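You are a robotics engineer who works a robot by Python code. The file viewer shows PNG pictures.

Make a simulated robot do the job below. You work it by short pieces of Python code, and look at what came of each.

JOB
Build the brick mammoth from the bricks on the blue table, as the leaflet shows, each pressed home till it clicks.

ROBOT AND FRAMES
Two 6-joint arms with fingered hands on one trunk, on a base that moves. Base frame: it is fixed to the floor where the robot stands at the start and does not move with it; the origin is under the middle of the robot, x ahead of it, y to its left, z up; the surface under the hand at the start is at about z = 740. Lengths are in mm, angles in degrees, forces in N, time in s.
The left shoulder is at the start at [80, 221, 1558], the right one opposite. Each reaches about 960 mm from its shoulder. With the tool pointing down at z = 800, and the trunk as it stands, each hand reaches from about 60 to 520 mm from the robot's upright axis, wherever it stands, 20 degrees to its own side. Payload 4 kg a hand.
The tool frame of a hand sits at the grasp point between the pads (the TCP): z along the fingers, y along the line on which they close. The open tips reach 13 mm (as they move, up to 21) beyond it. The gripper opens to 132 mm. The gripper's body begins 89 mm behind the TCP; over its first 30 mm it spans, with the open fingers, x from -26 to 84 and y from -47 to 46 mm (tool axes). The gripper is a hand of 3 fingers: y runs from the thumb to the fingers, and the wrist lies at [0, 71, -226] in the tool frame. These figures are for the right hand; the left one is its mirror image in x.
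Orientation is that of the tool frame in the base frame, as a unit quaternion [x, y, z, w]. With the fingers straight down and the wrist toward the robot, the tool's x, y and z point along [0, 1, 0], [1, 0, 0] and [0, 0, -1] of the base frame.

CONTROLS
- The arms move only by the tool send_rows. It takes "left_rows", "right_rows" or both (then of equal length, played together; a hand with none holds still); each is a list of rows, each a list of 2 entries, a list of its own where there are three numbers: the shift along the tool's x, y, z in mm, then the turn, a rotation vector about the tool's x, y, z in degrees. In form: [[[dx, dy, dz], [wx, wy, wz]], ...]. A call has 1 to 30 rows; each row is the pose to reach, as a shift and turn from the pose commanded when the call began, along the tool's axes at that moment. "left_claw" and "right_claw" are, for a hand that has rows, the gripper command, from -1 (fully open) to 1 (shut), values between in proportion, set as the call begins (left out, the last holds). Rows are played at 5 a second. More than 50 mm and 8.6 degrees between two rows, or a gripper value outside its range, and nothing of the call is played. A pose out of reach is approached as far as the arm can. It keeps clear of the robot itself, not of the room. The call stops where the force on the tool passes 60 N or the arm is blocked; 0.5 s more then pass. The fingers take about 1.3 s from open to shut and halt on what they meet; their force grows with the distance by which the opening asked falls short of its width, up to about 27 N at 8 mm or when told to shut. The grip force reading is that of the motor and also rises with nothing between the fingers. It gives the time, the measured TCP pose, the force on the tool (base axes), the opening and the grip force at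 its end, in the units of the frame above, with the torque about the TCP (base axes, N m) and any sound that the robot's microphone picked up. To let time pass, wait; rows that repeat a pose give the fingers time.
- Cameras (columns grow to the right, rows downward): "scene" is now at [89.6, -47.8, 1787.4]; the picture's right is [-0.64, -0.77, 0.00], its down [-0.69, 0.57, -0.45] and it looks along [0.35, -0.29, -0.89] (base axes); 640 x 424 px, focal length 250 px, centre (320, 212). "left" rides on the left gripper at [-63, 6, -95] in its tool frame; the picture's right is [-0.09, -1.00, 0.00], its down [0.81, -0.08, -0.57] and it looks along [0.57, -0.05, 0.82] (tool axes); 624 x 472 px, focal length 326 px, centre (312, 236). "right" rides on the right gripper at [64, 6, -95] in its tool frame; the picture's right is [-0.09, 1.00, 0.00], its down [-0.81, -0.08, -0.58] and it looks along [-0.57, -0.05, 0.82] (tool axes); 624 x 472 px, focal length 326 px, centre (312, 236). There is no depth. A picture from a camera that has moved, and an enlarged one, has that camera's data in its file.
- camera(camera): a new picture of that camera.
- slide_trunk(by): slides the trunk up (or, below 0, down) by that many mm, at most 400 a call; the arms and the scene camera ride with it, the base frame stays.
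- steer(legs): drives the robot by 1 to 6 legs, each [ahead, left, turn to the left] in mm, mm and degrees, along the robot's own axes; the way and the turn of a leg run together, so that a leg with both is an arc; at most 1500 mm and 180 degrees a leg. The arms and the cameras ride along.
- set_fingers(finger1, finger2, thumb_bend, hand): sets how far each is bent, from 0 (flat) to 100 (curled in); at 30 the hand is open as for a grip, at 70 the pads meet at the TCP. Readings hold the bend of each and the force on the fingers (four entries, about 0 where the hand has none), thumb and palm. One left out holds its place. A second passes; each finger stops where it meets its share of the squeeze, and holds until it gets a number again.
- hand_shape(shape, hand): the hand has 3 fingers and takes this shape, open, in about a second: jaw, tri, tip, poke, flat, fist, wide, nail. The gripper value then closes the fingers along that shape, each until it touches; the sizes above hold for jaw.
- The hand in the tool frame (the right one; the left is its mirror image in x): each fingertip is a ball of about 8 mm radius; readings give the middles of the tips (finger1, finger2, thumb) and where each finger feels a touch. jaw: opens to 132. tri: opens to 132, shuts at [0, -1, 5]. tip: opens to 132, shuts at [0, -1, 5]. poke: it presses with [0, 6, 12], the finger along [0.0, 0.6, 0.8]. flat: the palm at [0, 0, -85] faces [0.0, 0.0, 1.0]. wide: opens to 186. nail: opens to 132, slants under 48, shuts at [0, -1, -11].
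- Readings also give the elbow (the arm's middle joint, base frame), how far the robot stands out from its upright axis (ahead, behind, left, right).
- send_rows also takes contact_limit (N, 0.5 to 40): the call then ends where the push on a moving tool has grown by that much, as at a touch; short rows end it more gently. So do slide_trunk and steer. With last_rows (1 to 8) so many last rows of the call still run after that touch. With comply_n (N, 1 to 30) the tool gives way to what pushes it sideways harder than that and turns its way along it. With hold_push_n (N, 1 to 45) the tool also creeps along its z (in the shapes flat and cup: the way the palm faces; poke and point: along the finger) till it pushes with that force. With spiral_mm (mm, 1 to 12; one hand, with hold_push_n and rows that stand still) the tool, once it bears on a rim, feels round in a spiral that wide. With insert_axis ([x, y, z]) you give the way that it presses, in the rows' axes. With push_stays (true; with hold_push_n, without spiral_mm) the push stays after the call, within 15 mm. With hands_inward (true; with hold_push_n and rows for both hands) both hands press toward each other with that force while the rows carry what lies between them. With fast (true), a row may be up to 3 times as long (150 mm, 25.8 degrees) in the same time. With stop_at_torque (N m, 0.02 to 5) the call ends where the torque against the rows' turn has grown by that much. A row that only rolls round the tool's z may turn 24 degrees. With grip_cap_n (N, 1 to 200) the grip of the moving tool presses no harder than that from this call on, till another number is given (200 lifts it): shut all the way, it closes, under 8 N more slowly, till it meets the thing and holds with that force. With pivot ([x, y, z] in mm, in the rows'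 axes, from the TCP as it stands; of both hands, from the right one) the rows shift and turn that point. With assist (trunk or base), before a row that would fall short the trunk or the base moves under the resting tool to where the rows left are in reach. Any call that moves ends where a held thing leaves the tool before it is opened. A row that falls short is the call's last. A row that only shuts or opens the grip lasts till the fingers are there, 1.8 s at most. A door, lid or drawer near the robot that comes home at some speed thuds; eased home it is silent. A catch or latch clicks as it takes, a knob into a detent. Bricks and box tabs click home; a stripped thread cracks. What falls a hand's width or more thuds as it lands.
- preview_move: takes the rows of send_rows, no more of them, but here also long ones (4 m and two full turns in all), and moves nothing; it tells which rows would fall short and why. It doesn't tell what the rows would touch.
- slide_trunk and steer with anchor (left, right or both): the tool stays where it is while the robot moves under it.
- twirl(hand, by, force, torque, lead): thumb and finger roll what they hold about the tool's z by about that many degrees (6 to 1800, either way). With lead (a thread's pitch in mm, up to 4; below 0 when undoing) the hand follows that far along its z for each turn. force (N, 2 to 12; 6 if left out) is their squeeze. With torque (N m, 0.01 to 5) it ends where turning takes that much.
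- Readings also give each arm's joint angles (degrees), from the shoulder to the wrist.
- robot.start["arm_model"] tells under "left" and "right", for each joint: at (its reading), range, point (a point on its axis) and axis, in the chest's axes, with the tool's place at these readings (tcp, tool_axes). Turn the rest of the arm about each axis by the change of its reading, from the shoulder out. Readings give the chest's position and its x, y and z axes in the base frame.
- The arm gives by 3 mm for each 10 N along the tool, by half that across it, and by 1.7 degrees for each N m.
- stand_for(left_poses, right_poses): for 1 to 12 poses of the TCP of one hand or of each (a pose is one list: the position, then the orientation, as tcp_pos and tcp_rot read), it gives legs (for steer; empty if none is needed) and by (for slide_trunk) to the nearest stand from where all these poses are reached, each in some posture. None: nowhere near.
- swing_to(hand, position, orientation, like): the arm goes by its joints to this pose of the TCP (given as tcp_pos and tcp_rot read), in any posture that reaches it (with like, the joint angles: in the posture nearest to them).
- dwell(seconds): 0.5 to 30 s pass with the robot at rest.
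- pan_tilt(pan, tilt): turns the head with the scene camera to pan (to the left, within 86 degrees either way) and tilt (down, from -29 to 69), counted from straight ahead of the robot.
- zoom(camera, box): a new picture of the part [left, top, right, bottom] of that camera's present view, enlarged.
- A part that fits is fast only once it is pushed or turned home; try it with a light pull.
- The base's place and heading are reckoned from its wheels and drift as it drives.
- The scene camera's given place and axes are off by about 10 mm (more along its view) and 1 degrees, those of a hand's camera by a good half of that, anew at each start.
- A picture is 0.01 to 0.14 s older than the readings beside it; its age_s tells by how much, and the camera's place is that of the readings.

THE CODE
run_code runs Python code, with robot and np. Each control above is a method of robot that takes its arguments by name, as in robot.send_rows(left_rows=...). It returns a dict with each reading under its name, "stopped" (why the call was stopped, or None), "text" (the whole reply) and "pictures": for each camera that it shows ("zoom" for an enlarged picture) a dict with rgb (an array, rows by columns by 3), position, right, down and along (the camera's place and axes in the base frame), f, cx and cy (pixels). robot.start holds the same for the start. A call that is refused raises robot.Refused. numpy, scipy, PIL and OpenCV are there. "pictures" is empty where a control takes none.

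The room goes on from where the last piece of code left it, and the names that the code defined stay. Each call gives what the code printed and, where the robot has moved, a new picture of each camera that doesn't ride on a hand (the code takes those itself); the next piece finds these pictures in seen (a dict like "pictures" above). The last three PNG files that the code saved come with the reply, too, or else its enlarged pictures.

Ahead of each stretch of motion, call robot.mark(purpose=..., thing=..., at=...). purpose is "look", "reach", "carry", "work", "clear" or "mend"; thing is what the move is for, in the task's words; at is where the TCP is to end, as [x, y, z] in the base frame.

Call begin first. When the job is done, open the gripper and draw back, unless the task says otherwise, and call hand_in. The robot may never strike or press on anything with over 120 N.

Request:
begin()

```text
The code runs in /workdir/runs/start0.
t: 0.0
left_tcp_pos: [595.3, -98.0, 1051.3]
left_tcp_rot: [0.707, 0.707, 0.0, -0.001]
left_ft_force: [-0.4, 0.8, -0.1]
left_wrist_torque: [-0.02, 0.01, 0.03]
left_finger_gap: 131.9
left_gripper_force: 0.0
left_shape: jaw
left_bend: [30.0, 30.0, 30.0]
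left_finger forces: [0.0, 0.0, 0.0, 0.0, 0.1, 0.0]
left_fingertips: [[-11.3, 73.4, 4.7], [12.1, 74.5, 4.4], [-0.3, -74.3, 4.3]]
left_joint angles: [-28.6, 57.2, 0.0, 20.8, 19.5, -113.1, 30.5]
left_elbow: [374.0, 60.5, 1386.3]
right_tcp_pos: [466.1, -532.8, 939.2]
right_tcp_rot: [0.707, 0.708, 0.0, -0.001]
right_ft_force: [-0.4, -0.2, 0.9]
right_wrist_torque: [-0.01, 0.01, 0.0]
right_finger_gap: 132.0
right_gripper_force: 0.1
right_shape: jaw
right_bend: [30.0, 30.0, 30.0]
right_finger forces: [0.0, 0.0, 0.0, 0.0, 0.0, 0.0]
right_fingertips: [[12.7, 73.9, 5.0], [-11.5, 73.7, 4.4], [0.0, -74.4, 3.7]]
right_joint angles: [34.4, 29.0, 0.0, 53.9, -23.7, -115.5, -38.3]
right_elbow: [258.2, -342.2, 1246.1]
trunk travel left (down, up): [-810.0, 30.0]
robot x, y, heading: [-2.1, 0.7, 0.2]
stands out: [732.0, 290.0, 315.0, 589.0]
chest position: [5.6, -2.7, 1558.6]
chest axes: [[1.0, 0.0, -0.0032], [0.0, 1.0, 0.0018], [0.0032, -0.0018, 1.0]]
head pan, tilt: [-39.7, 63.1]
at 0 s; pictures: scene
```

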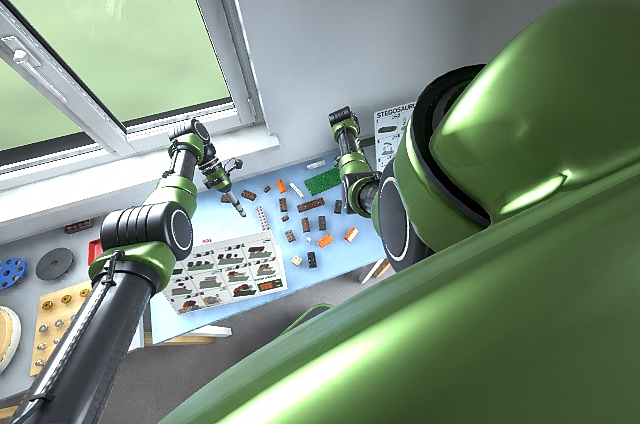

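```python
from PIL import Image
import json
print(robot.start.keys())
print(robot.start['arm_model'])
def save(p,name,scale=1):
    im=Image.fromarray(np.asarray(p['rgb']).astype(np.uint8))
    if scale!=1: im=im.resize((int(im.width*scale),int(im.height*scale)),Image.LANCZOS)
    im.save(name)
z1=robot.zoom(camera='scene',box=[160,225,300,320])['pictures']['zoom']
z2=robot.zoom(camera='scene',box=[230,155,380,275])['pictures']['zoom']
print({k:v for k,v in z1.items() if k!='rgb'}, z1['rgb'].shape)
save(z1,'z1.png',2);save(z2,'z2.png',2)
l=robot.camera(camera='left')['pictures']['left']
r=robot.camera(camera='right')['pictures']['right']
Image.fromarray(np.hstack([l['rgb'],r['rgb']]).astype(np.uint8)).save('lr.png')
```

```text
dict_keys(['stopped', 'text', 't', 'left_tcp_pos', 'left_tcp_rot', 'left_ft_force', 'left_wrist_torque', 'left_finger_gap', 'left_gripper_force', 'left_shape', 'left_bend', 'left_finger forces', 'left_fingertips', 'left_joint angles', 'left_elbow', 'right_tcp_pos', 'right_tcp_rot', 'right_ft_force', 'right_wrist_torque', 'right_finger_gap', 'right_gripper_force', 'right_shape', 'right_bend', 'right_finger forces', 'right_fingertips', 'right_joint angles', 'right_elbow', 'trunk travel left (down, up)', 'robot x, y, heading', 'stands out', 'chest position', 'chest axes', 'head pan, tilt', 'pictures', 'arm_model'])
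{'left': {'at': [-28.58, 57.21, 0.0, 20.8, 19.48, -113.05, 30.54], 'range': [[-107.0, 107.0], [-66.0, 124.0], [0.0, 0.0], [2.0, 147.0], [-164.0, 164.0], [-115.0, 115.0], [-172.0, 172.0]], 'point': [[74.7, 223.8, 103.6], [75.0, 223.6, 0.0], [158.2, 178.2, -60.6], [370.4, 62.6, -169.9], [457.7, 15.1, -229.4], [657.6, -93.8, -276.9], [612.9, -93.9, -330.7]], 'axis': [[-0.0032, 0.0018, 1.0], [-0.4784, -0.8782, 0.0], [0.0, 0.0, 0.0], [-0.4784, -0.8782, 0.0], [-0.8597, 0.4683, 0.2041], [-0.3912, -0.8604, 0.3265], [0.6389, 0.0015, 0.7693]], 'slides': [False, False, False, False, False, False, False], 'tcp': [588.1, -94.3, -502.9], 'tool_axes': [[0.0004, 1.0, -0.0022], [1.0, -0.0003, 0.0051], [0.0051, -0.0022, -1.0]]}, 'right': {'at': [34.36, 28.98, 0.0, 53.93, -23.66, -115.47, -38.33], 'range': [[-107.0, 107.0], [-66.0, 124.0], [0.0, 0.0], [2.0, 147.0], [-164.0, 164.0], [-115.0, 115.0], [-172.0, 172.0]], 'point': [[74.7, -217.9, 104.4], [75.0, -218.1, 0.8], [120.3, -249.0, -97.4], [253.4, -339.9, -308.1], [339.3, -398.6, -358.9], [529.9, -528.9, -386.8], [485.2, -529.1, -440.6]], 'axis': [[0.0032, -0.0018, -1.0], [-0.5644, -0.8255, -0.0004], [0.0, 0.0, 0.0], [-0.5644, -0.8255, -0.0004], [0.8196, -0.5603, -0.1199], [-0.4773, -0.7834, 0.3981], [-0.6386, -0.0019, -0.7695]], 'slides': [False, False, False, False, False, False, False], 'tcp': [460.5, -529.5, -612.8], 'tool_axes': [[0.0, 1.0, -0.0025], [1.0, 0.0, 0.0054], [0.0054, -0.0025, -1.0]]}}
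{'position': array([  89.6,  -47.8, 1787.4]), 'right': array([-6.382e-01, -7.699e-01,  7.000e-04]), 'down': array([-0.6878,  0.5698, -0.4497]), 'along': array([ 0.3458, -0.2875, -0.8932]), 'f': 1115.2, 'cx': 721.7, 'cy': -58.0, 'age_s': 0.046} (424, 640, 3)
at 0 s; pictures: z1.png, z2.png, lr.png
```

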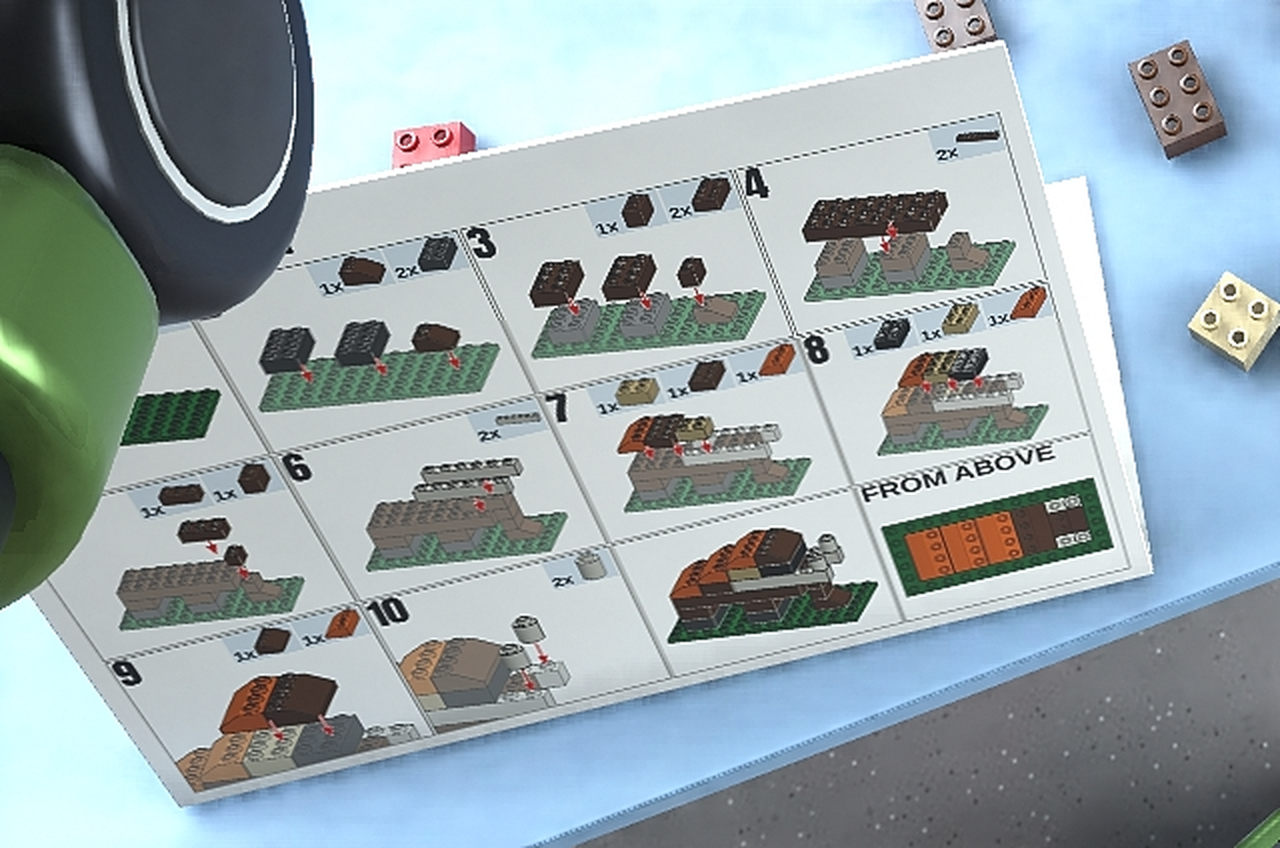

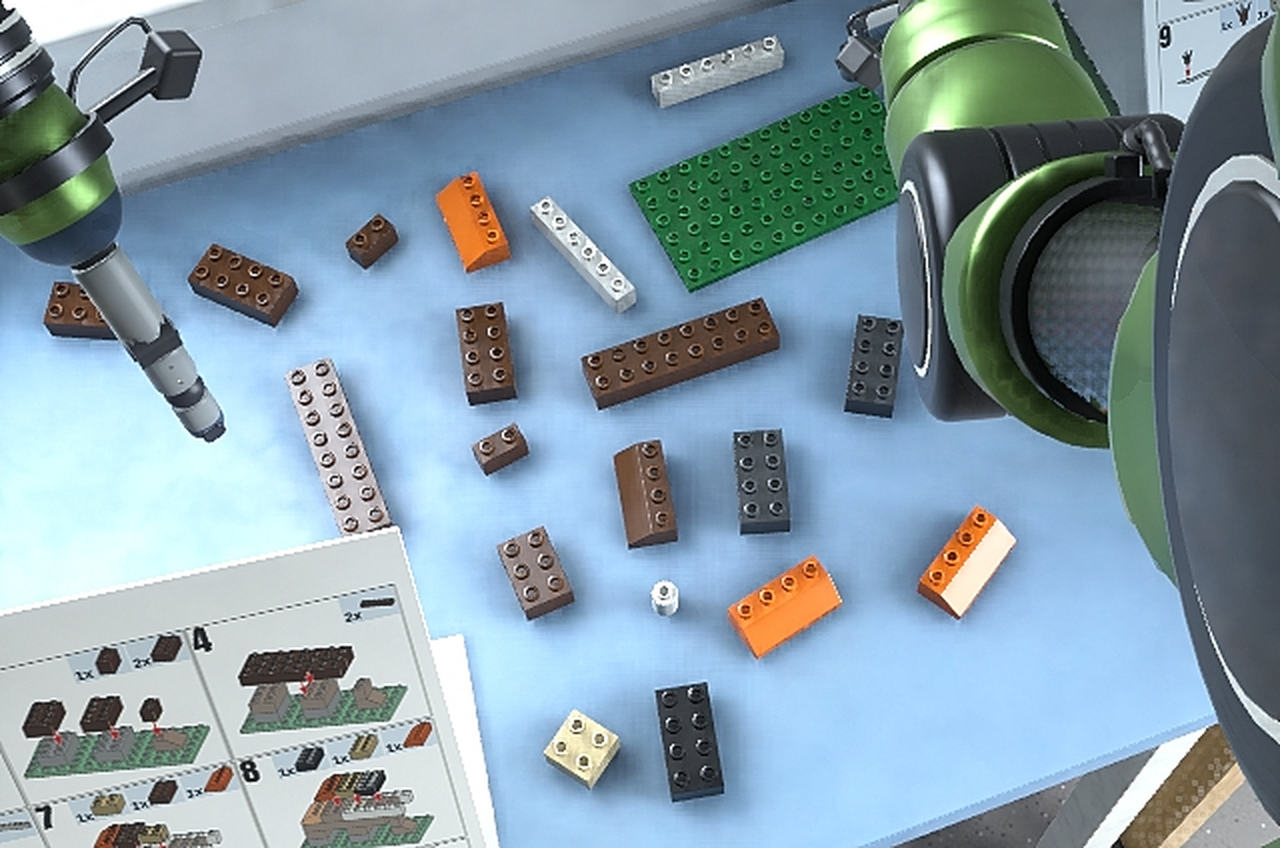

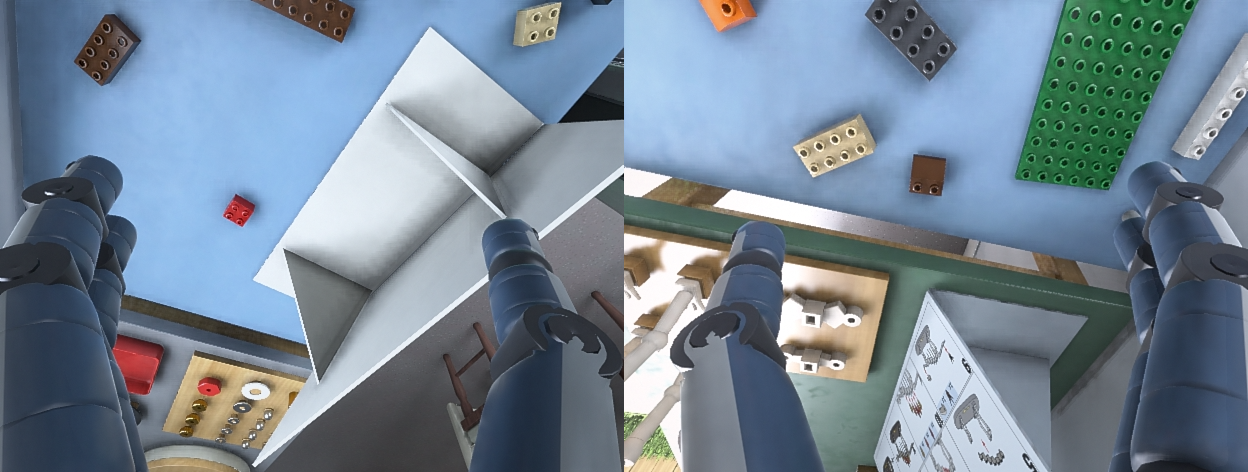

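```python
def zoom(cam,box,name=None,scale=2):
    p=robot.zoom(camera=cam,box=box)['pictures']['zoom']
    if name: save(p,name,scale)
    return p
a=zoom('scene',[170,245,230,285],'a.png',2.4)
b=zoom('scene',[215,238,275,278],'b.png',2.4)
c=zoom('scene',[160,272,220,312],'c.png',2.4)
print(a['f'],a['rgb'].shape)
```

```text
2648.5 (424, 640, 3)
at 0 s; pictures: a.png, b.png, c.png
```

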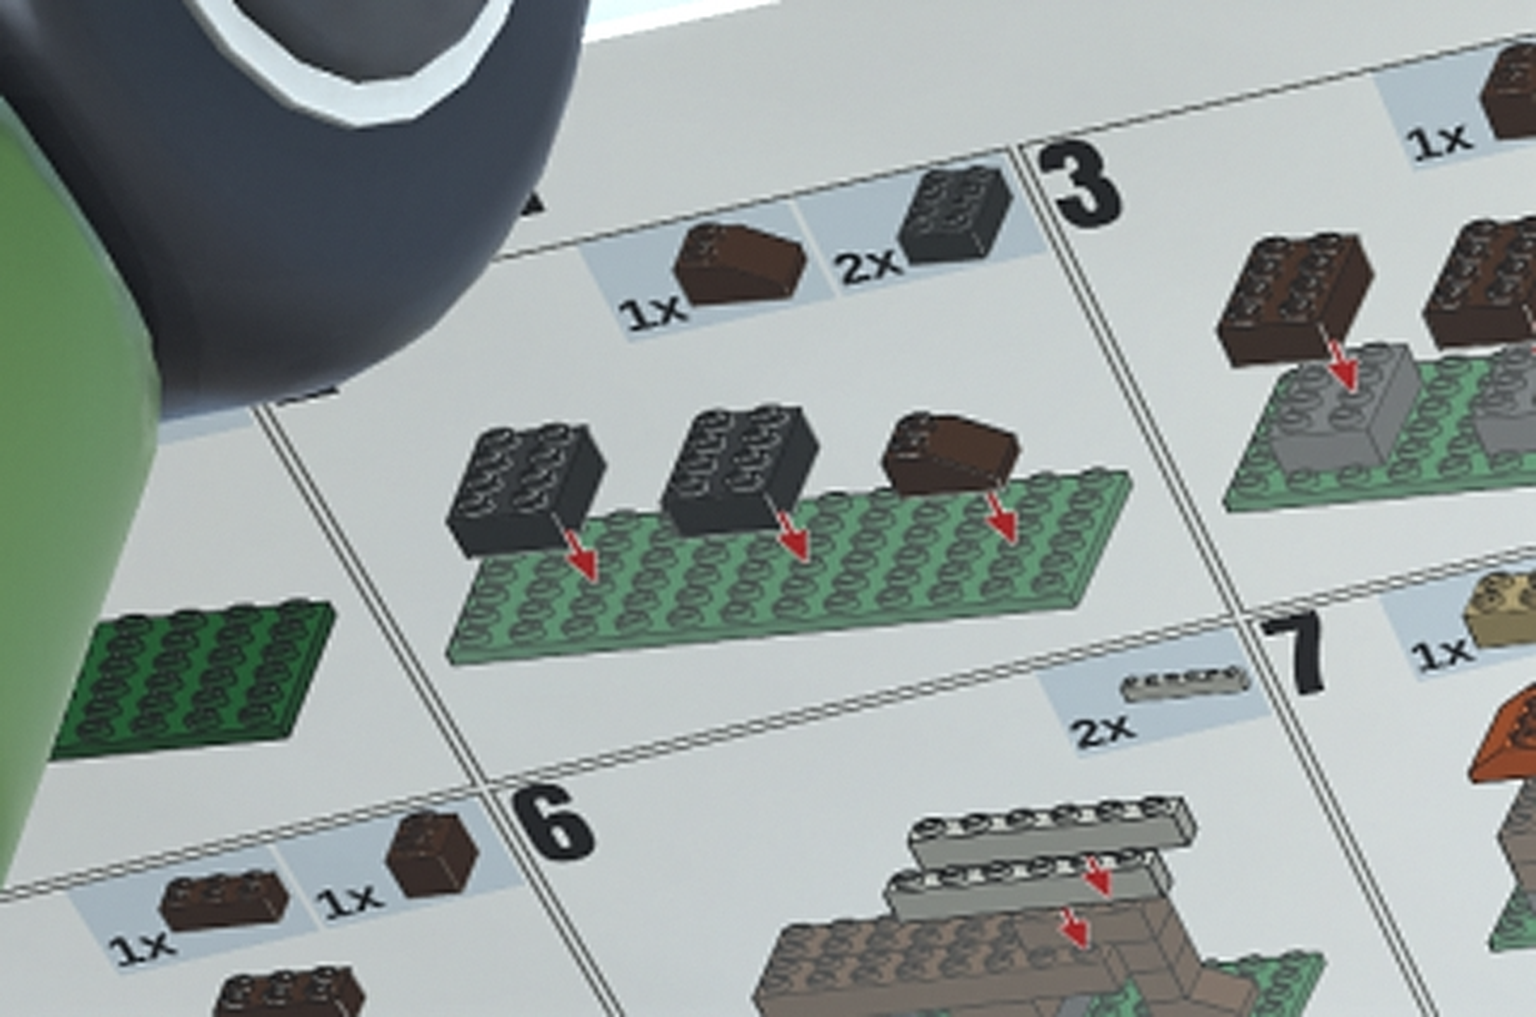

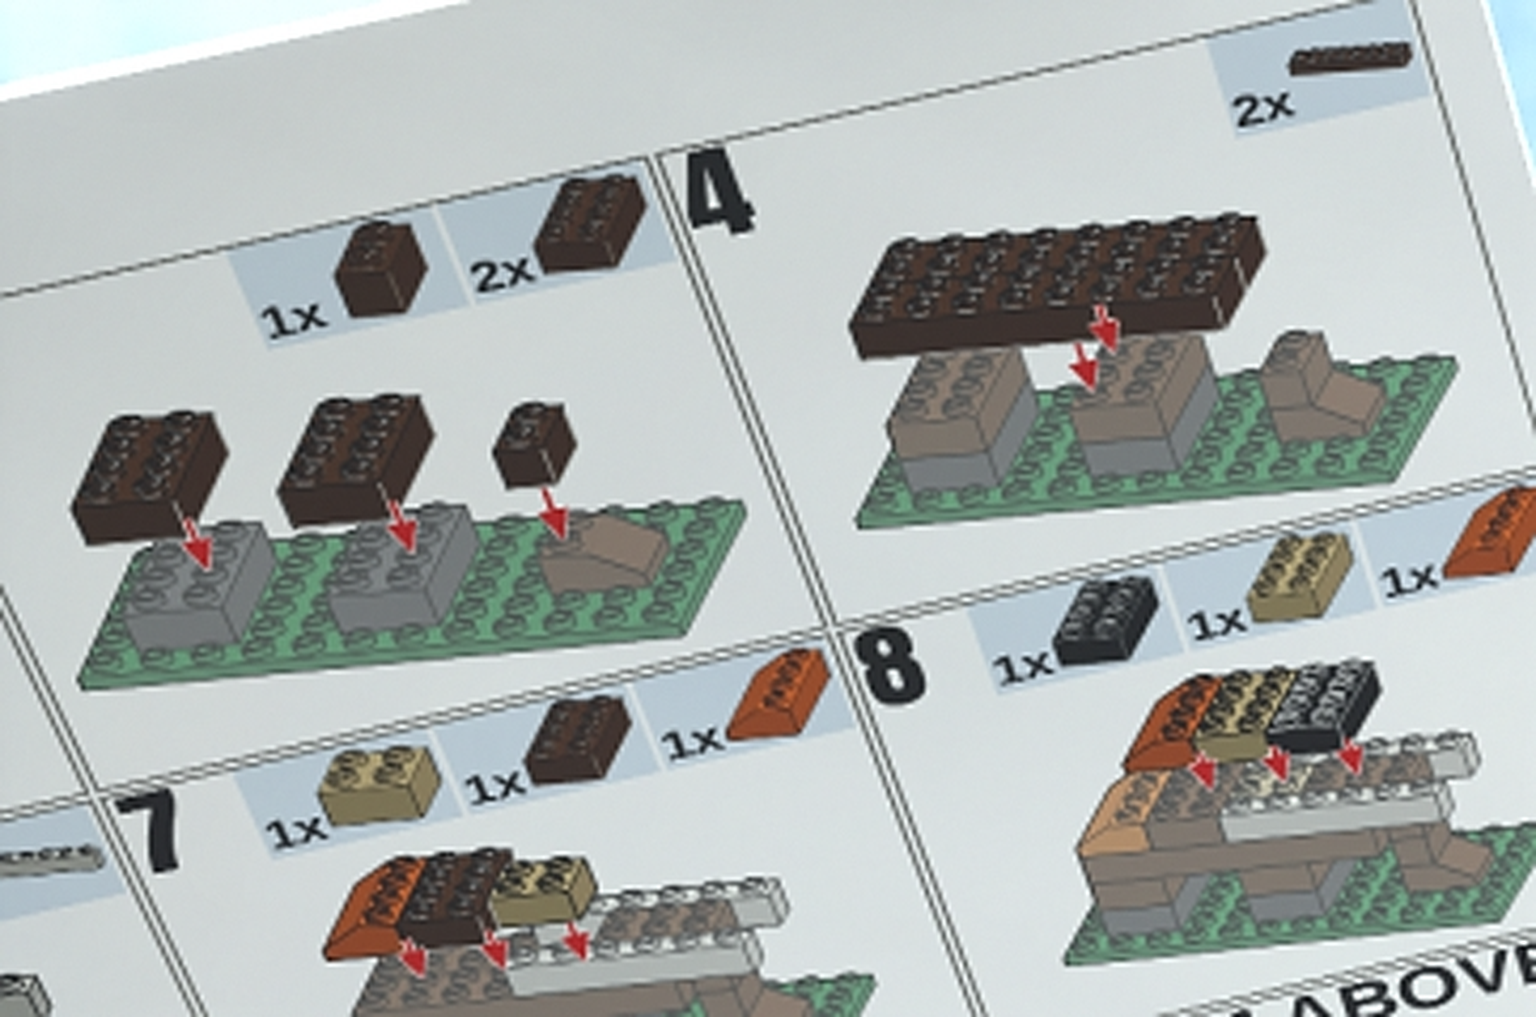

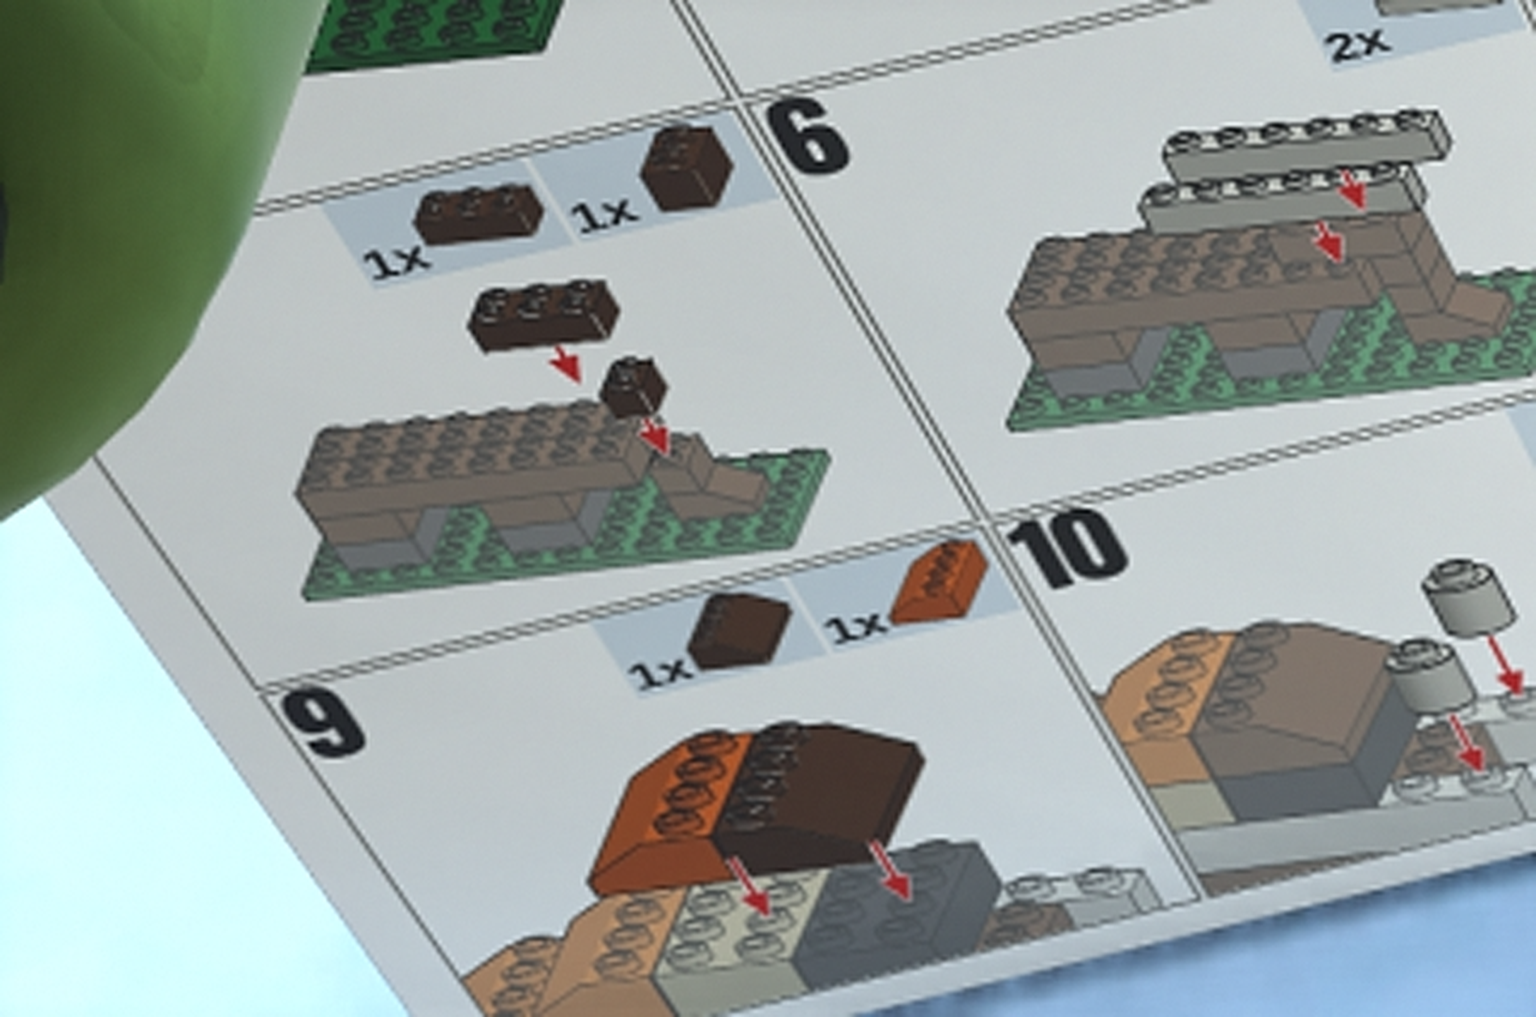

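```python
a=zoom('scene',[195,265,255,305],'a.png',2.4)
b=zoom('scene',[230,255,290,295],'b.png',2.4)
c=zoom('scene',[170,280,230,320],'c.png',2.4)
```

```text
at 0 s; pictures: a.png, b.png, c.png
```

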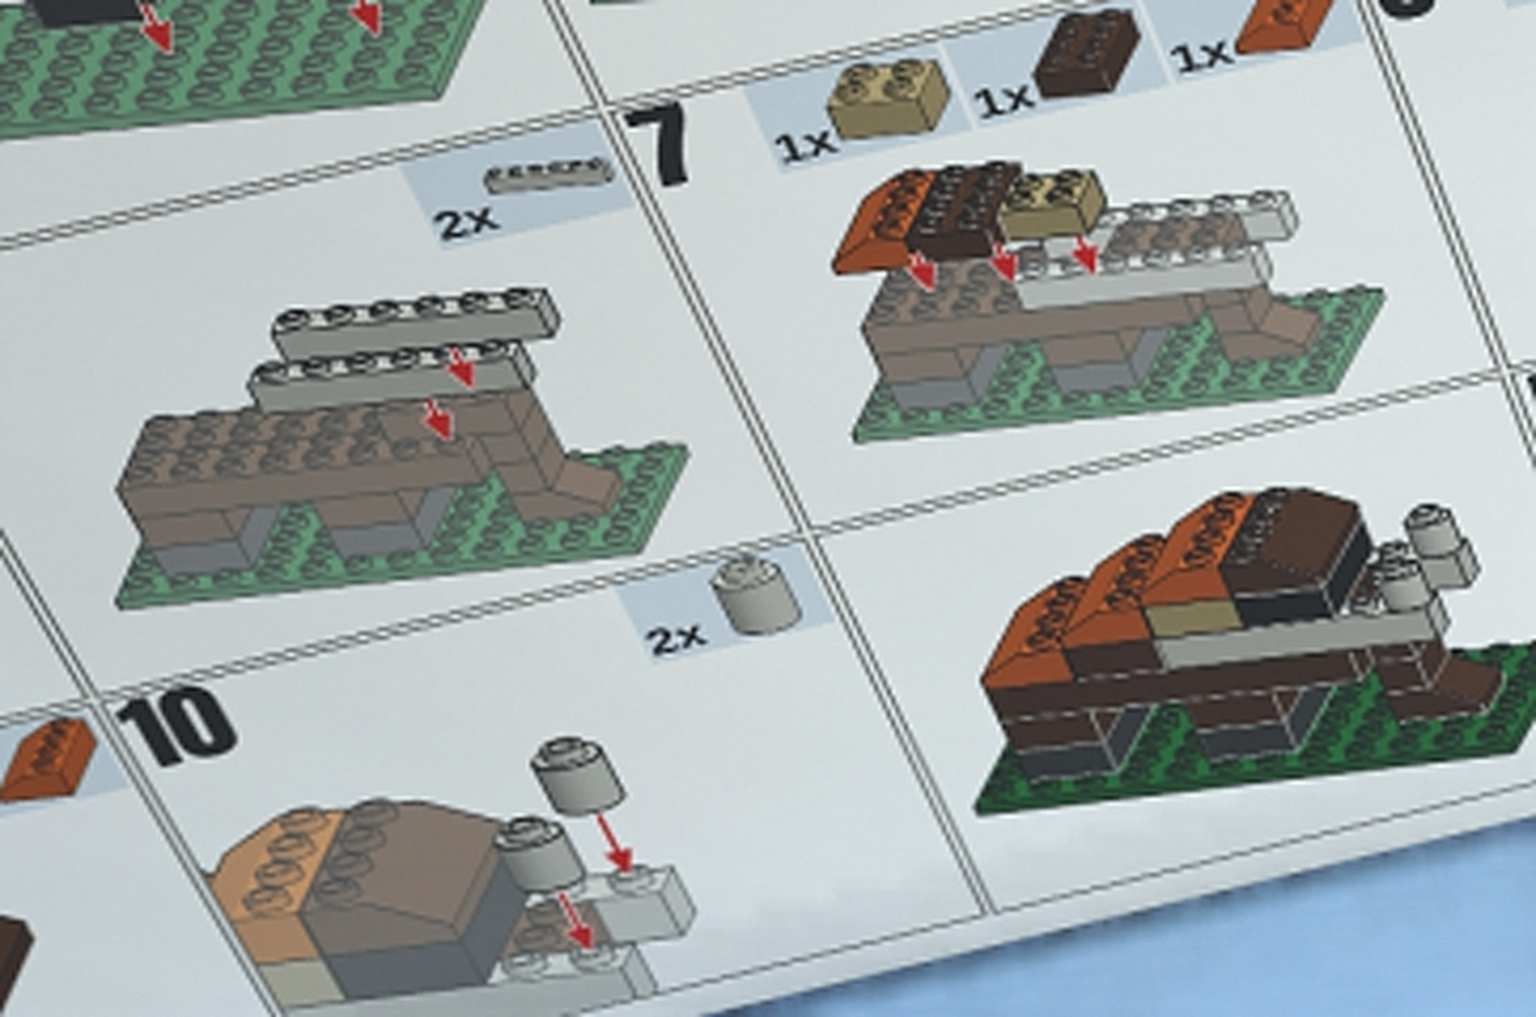

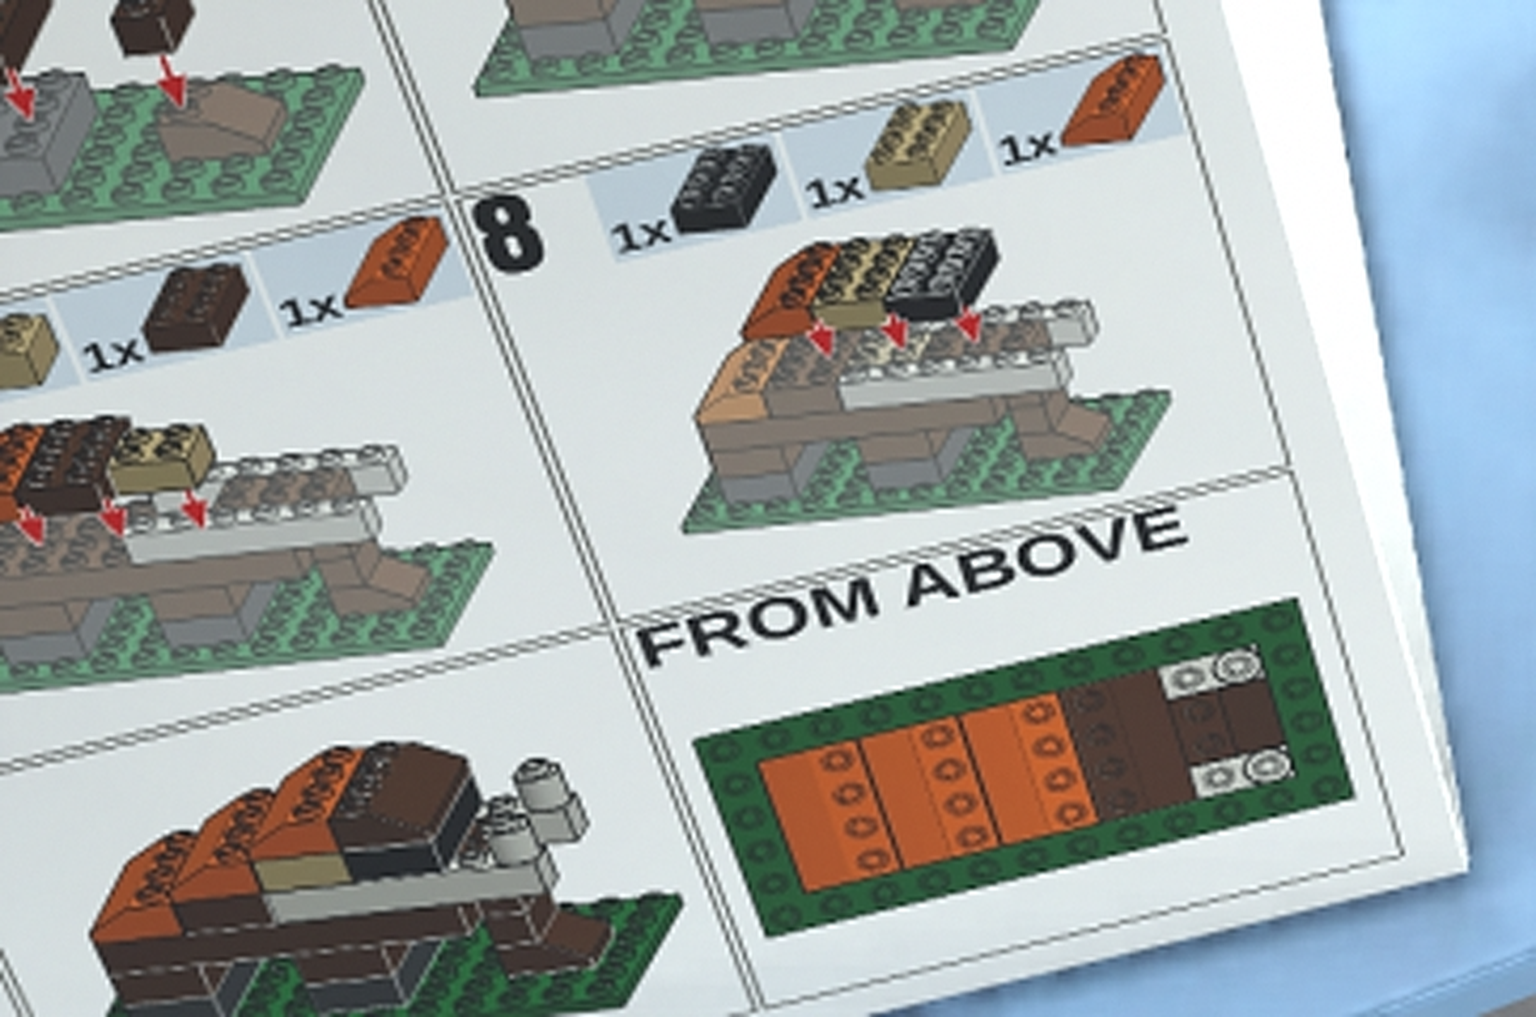

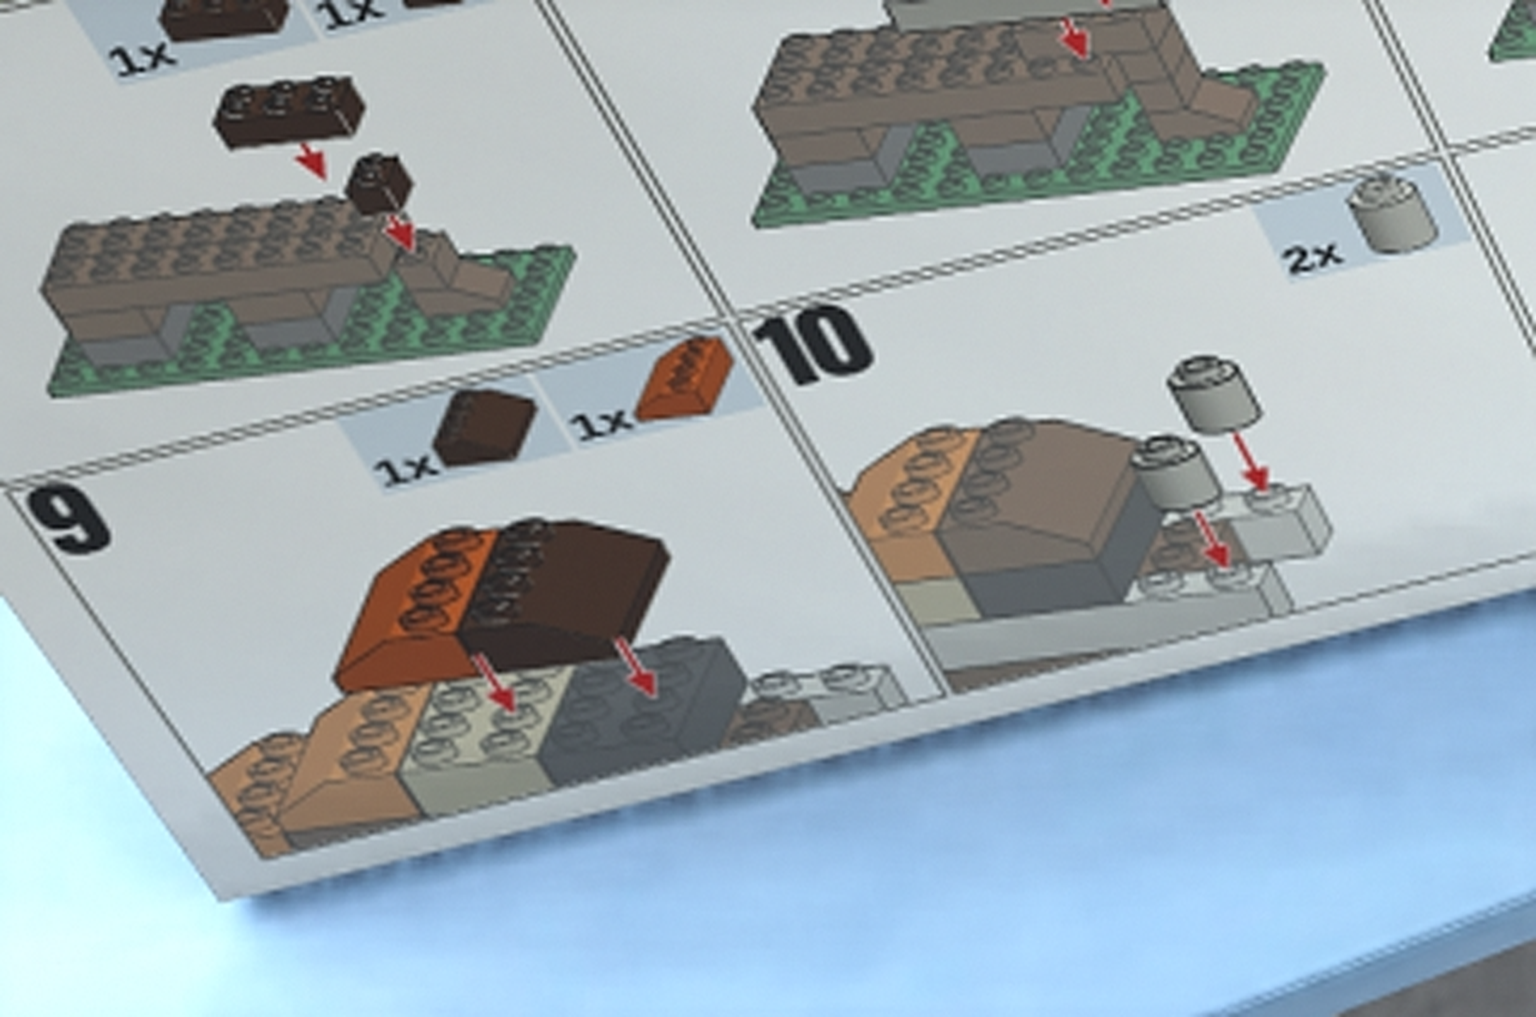

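```python
import cv2
from scipy.spatial.transform import Rotation as Rot
np.set_printoptions(precision=2,suppress=True,linewidth=160)
def mosaic(cam,box,k=6):
    # returns a virtual picture, k times enlarged, of box
    W,H=(640,424) if cam=='scene' else (624,472)
    base=robot.camera(camera=cam)['pictures'][cam]
    l,t,r,b=box
    out=np.zeros((int((b-t)*k),int((r-l)*k),3),np.float32); wsum=np.zeros(out.shape[:2],np.float32)
    f=base['f']*k; cx=(base['cx']-l)*k; cy=(base['cy']-t)*k
    tw,th=W/k,H/k
    nx=int(np.ceil((r-l)/(tw*0.9)));ny=int(np.ceil((b-t)/(th*0.9)))
    xs=np.linspace(l,max(l,r-tw),nx); ys=np.linspace(t,max(t,b-th),ny)
    for y in ys:
        for x in xs:
            p=robot.zoom(camera=cam,box=[int(x),int(y),int(min(W,x+tw+1)),int(min(H,y+th+1))])['pictures']['zoom']
            s=f/p['f']
            M=np.array([[s,0,cx-s*p['cx']+0.5*s-0.5],[0,s,cy-s*p['cy']+0.5*s-0.5]])
            w=np.ones(p['rgb'].shape[:2],np.float32); w[:2]=0;w[-2:]=0;w[:,:2]=0;w[:,-2:]=0
            w=cv2.distanceTransform(w.astype(np.uint8),cv2.DIST_L2,3).clip(0,30)+1e-4
            ww=cv2.warpAffine(w,M,out.shape[1::-1])
            out+=cv2.warpAffine(p['rgb'].astype(np.float32),M,out.shape[1::-1],flags=cv2.INTER_CUBIC,borderMode=cv2.BORDER_REPLICATE)*ww[...,None]; wsum+=ww
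    out=(out/np.maximum(wsum,1e-6)[...,None]).clip(0,255).astype(np.uint8)
    q=dict(base); q.update(rgb=out,f=f,cx=cx,cy=cy); return q
def ray(p,u,v):
    d=np.array(p['along'])+np.array(p['right'])*(u-p['cx'])/p['f']+np.array(p['down'])*(v-p['cy'])/p['f']
    return d/np.linalg.norm(d)
def hit(p,u,v,z):
    d=ray(p,u,v); o=np.array(p['position']); return o+d*(z-o[2])/d[2]
def proj(p,X):
    X=np.asarray(X,float)-np.array(p['position'])
    w=X@np.array(p['along'])
    return np.stack([p['cx']+p['f']*(X@np.array(p['right']))/w,p['cy']+p['f']*(X@np.array(p['down']))/w],-1)
def ortho(p,x0,x1,y0,y1,z,s=2.0,grid=50):
    # image: up=+x, left=+y
    xs=x1-(np.arange(int((x1-x0)*s))+.5)/s; ys=y1-(np.arange(int((y1-y0)*s))+.5)/s
    X,Y=np.meshgrid(xs,ys,indexing='ij')
    uv=proj(p,np.stack([X,Y,np.full_like(X,z)],-1)).astype(np.float32)-0.5
    im=cv2.remap(np.ascontiguousarray(p['rgb']).astype(np.uint8),uv[...,0],uv[...,1],cv2.INTER_CUBIC)
    if grid:
        for x in np.arange(np.ceil(x0/grid)*grid,x1,grid):
            r=int((x1-x)*s); cv2.line(im,(0,r),(12,r),(255,0,0),1); cv2.putText(im,str(int(x)),(14,r+4),0,0.45,(255,0,0),1)
            for y in np.arange(np.ceil(y0/grid)*grid,y1,grid):
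                cv2.drawMarker(im,(int((y1-y)*s),r),(255,0,0),cv2.MARKER_CROSS,5,1)
        for y in np.arange(np.ceil(y0/grid)*grid,y1,grid):
            c=int((y1-y)*s); cv2.line(im,(c,0),(c,12),(255,0,0),1); cv2.putText(im,str(int(y)),(c-16,26),0,0.45,(255,0,0),1)
    return im
S0=mosaic('scene',[140,140,400,350])
save(S0,'m.png')
Image.fromarray(ortho(S0,100,800,-750,200,759,1.6)).save('o.png')
print(S0['rgb'].shape)
```

```text
(1260, 1560, 3)
at 0 s; pictures: m.png, o.png
```

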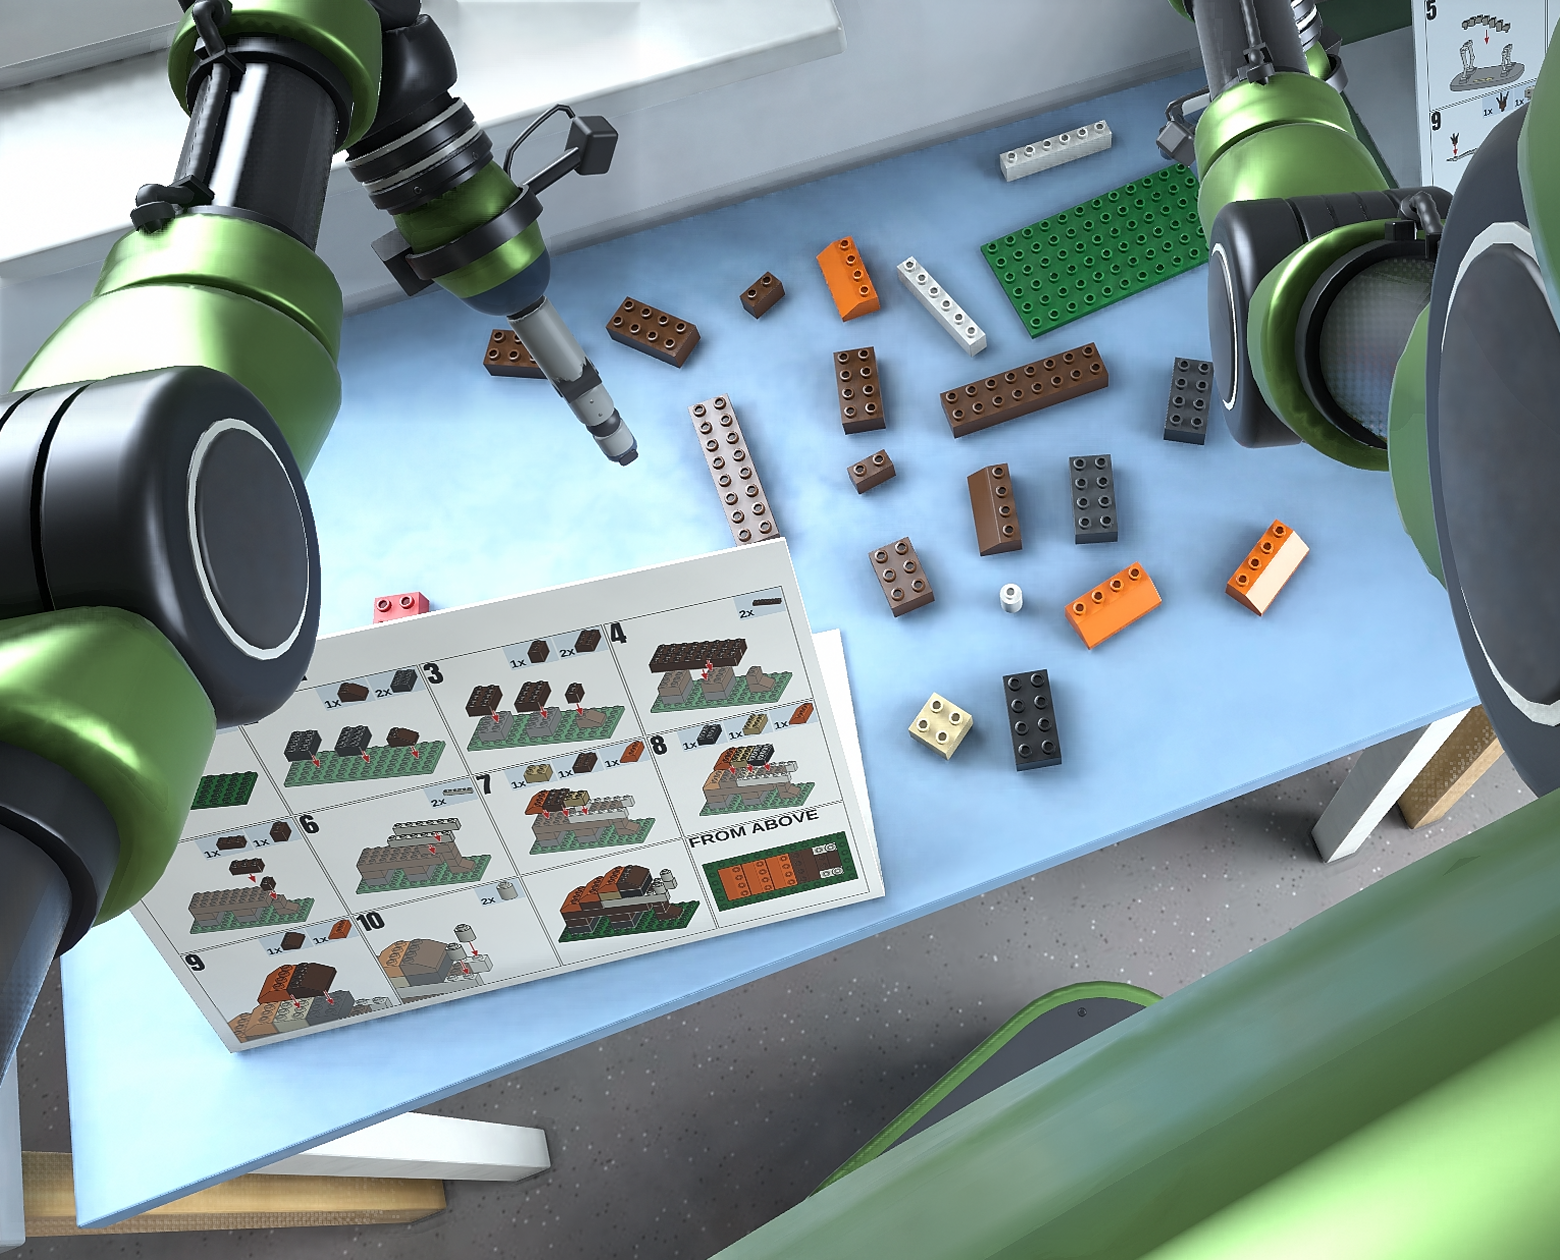

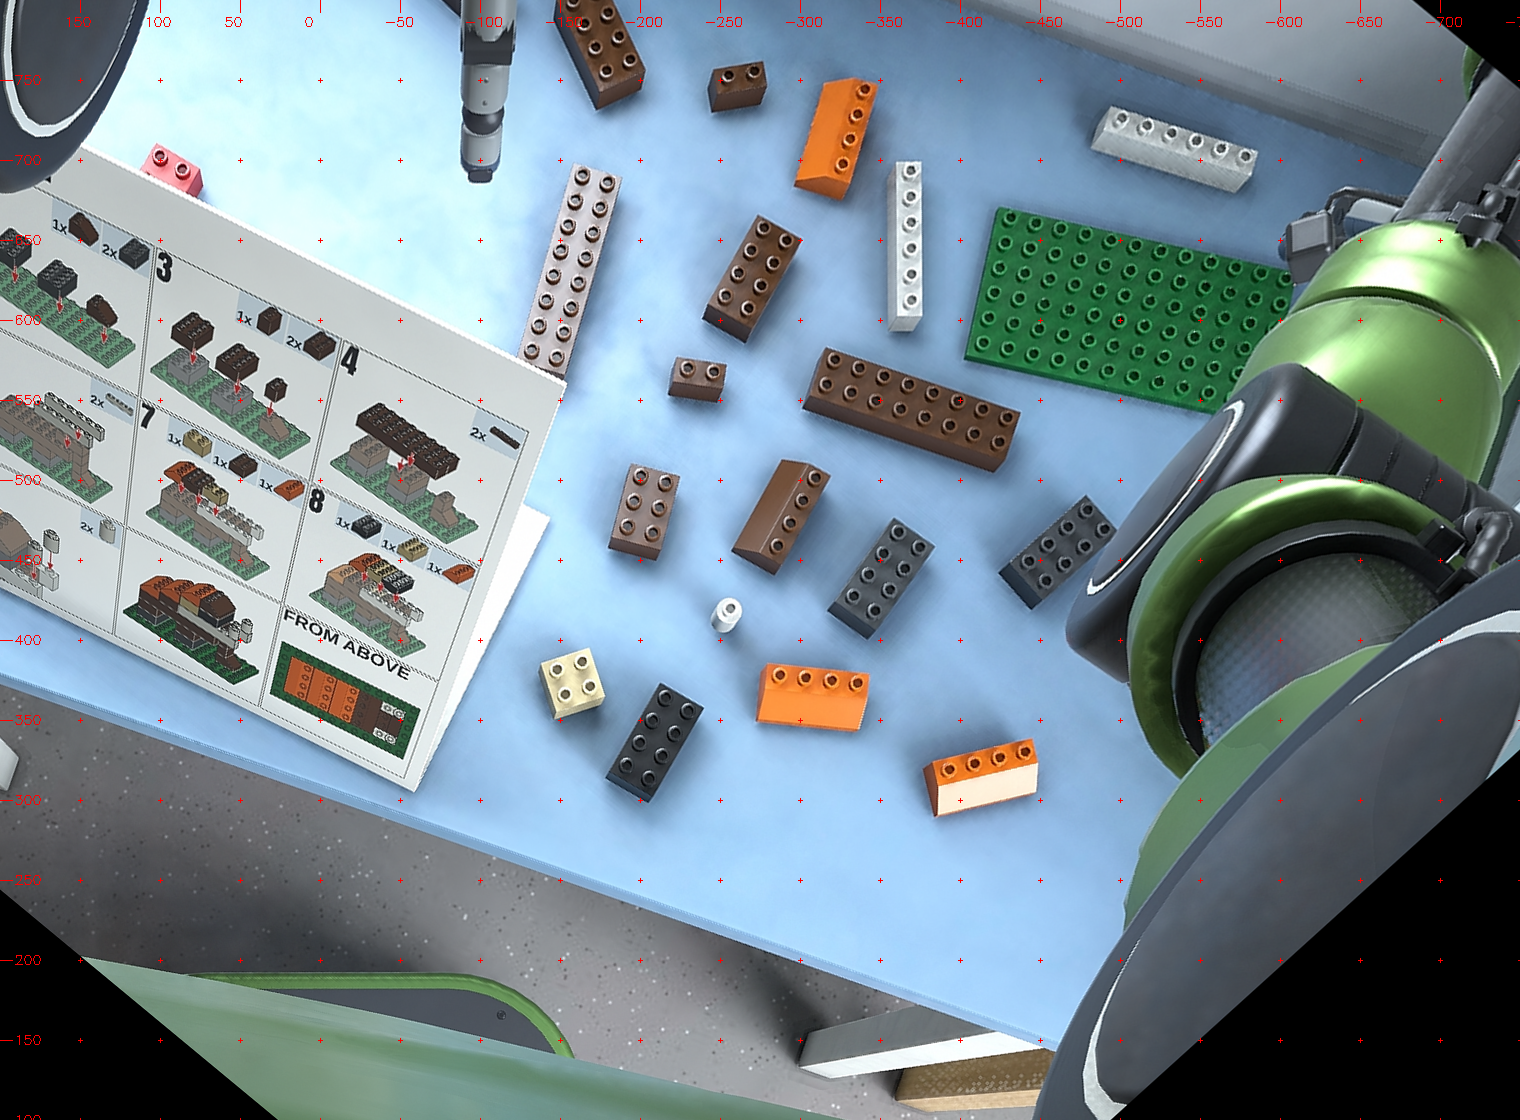

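```python
# frame corners in mosaic: top right (781,585), bottom right (868,891), bottom-left (238,1042), col1/2 row2/3 (353,915)
src=np.float32([[781,586],[868,891],[238,1042],[420,663],[603,624],[354,914],[721,928],[290,816],[843,802]])
dst=np.float32([[4,0],[4,3],[0,3],[2,0],[3,0],[1,2],[3,3],[1,1],[4,2]])*np.float32([400,340])
Hh,_=cv2.findHomography(src,dst,0)
print(cv2.perspectiveTransform(src[None],Hh)[0]-dst)
L=mosaic('scene',[150,225,295,320],k=10)
A=np.array([[6/10,0,(150-140)*6],[0,6/10,(225-140)*6],[0,0,1]])
T=np.array([[2,0,20],[0,2,20],[0,0,1.]])
LF=cv2.warpPerspective(L['rgb'],T@Hh@A,(3240,2100),flags=cv2.INTER_CUBIC)
Image.fromarray(LF[0:1400,0:1640]).save('a.png')
Image.fromarray(LF[0:1400,1600:3240]).save('b.png')
Image.fromarray(np.vstack([LF[1360:2100,0:1640],LF[1360:2100,1600:3240]])).save('c.png')
```

```text
[[-1.99 -4.77]
 [-1.63 -2.34]
 [-3.05 -4.67]
 [ 4.48  2.72]
 [-0.69 -0.92]
 [ 4.95  0.85]
 [ 3.45  3.54]
 [-4.71  2.72]
 [-0.81  2.86]]
at 0 s; pictures: a.png, b.png, c.png
```

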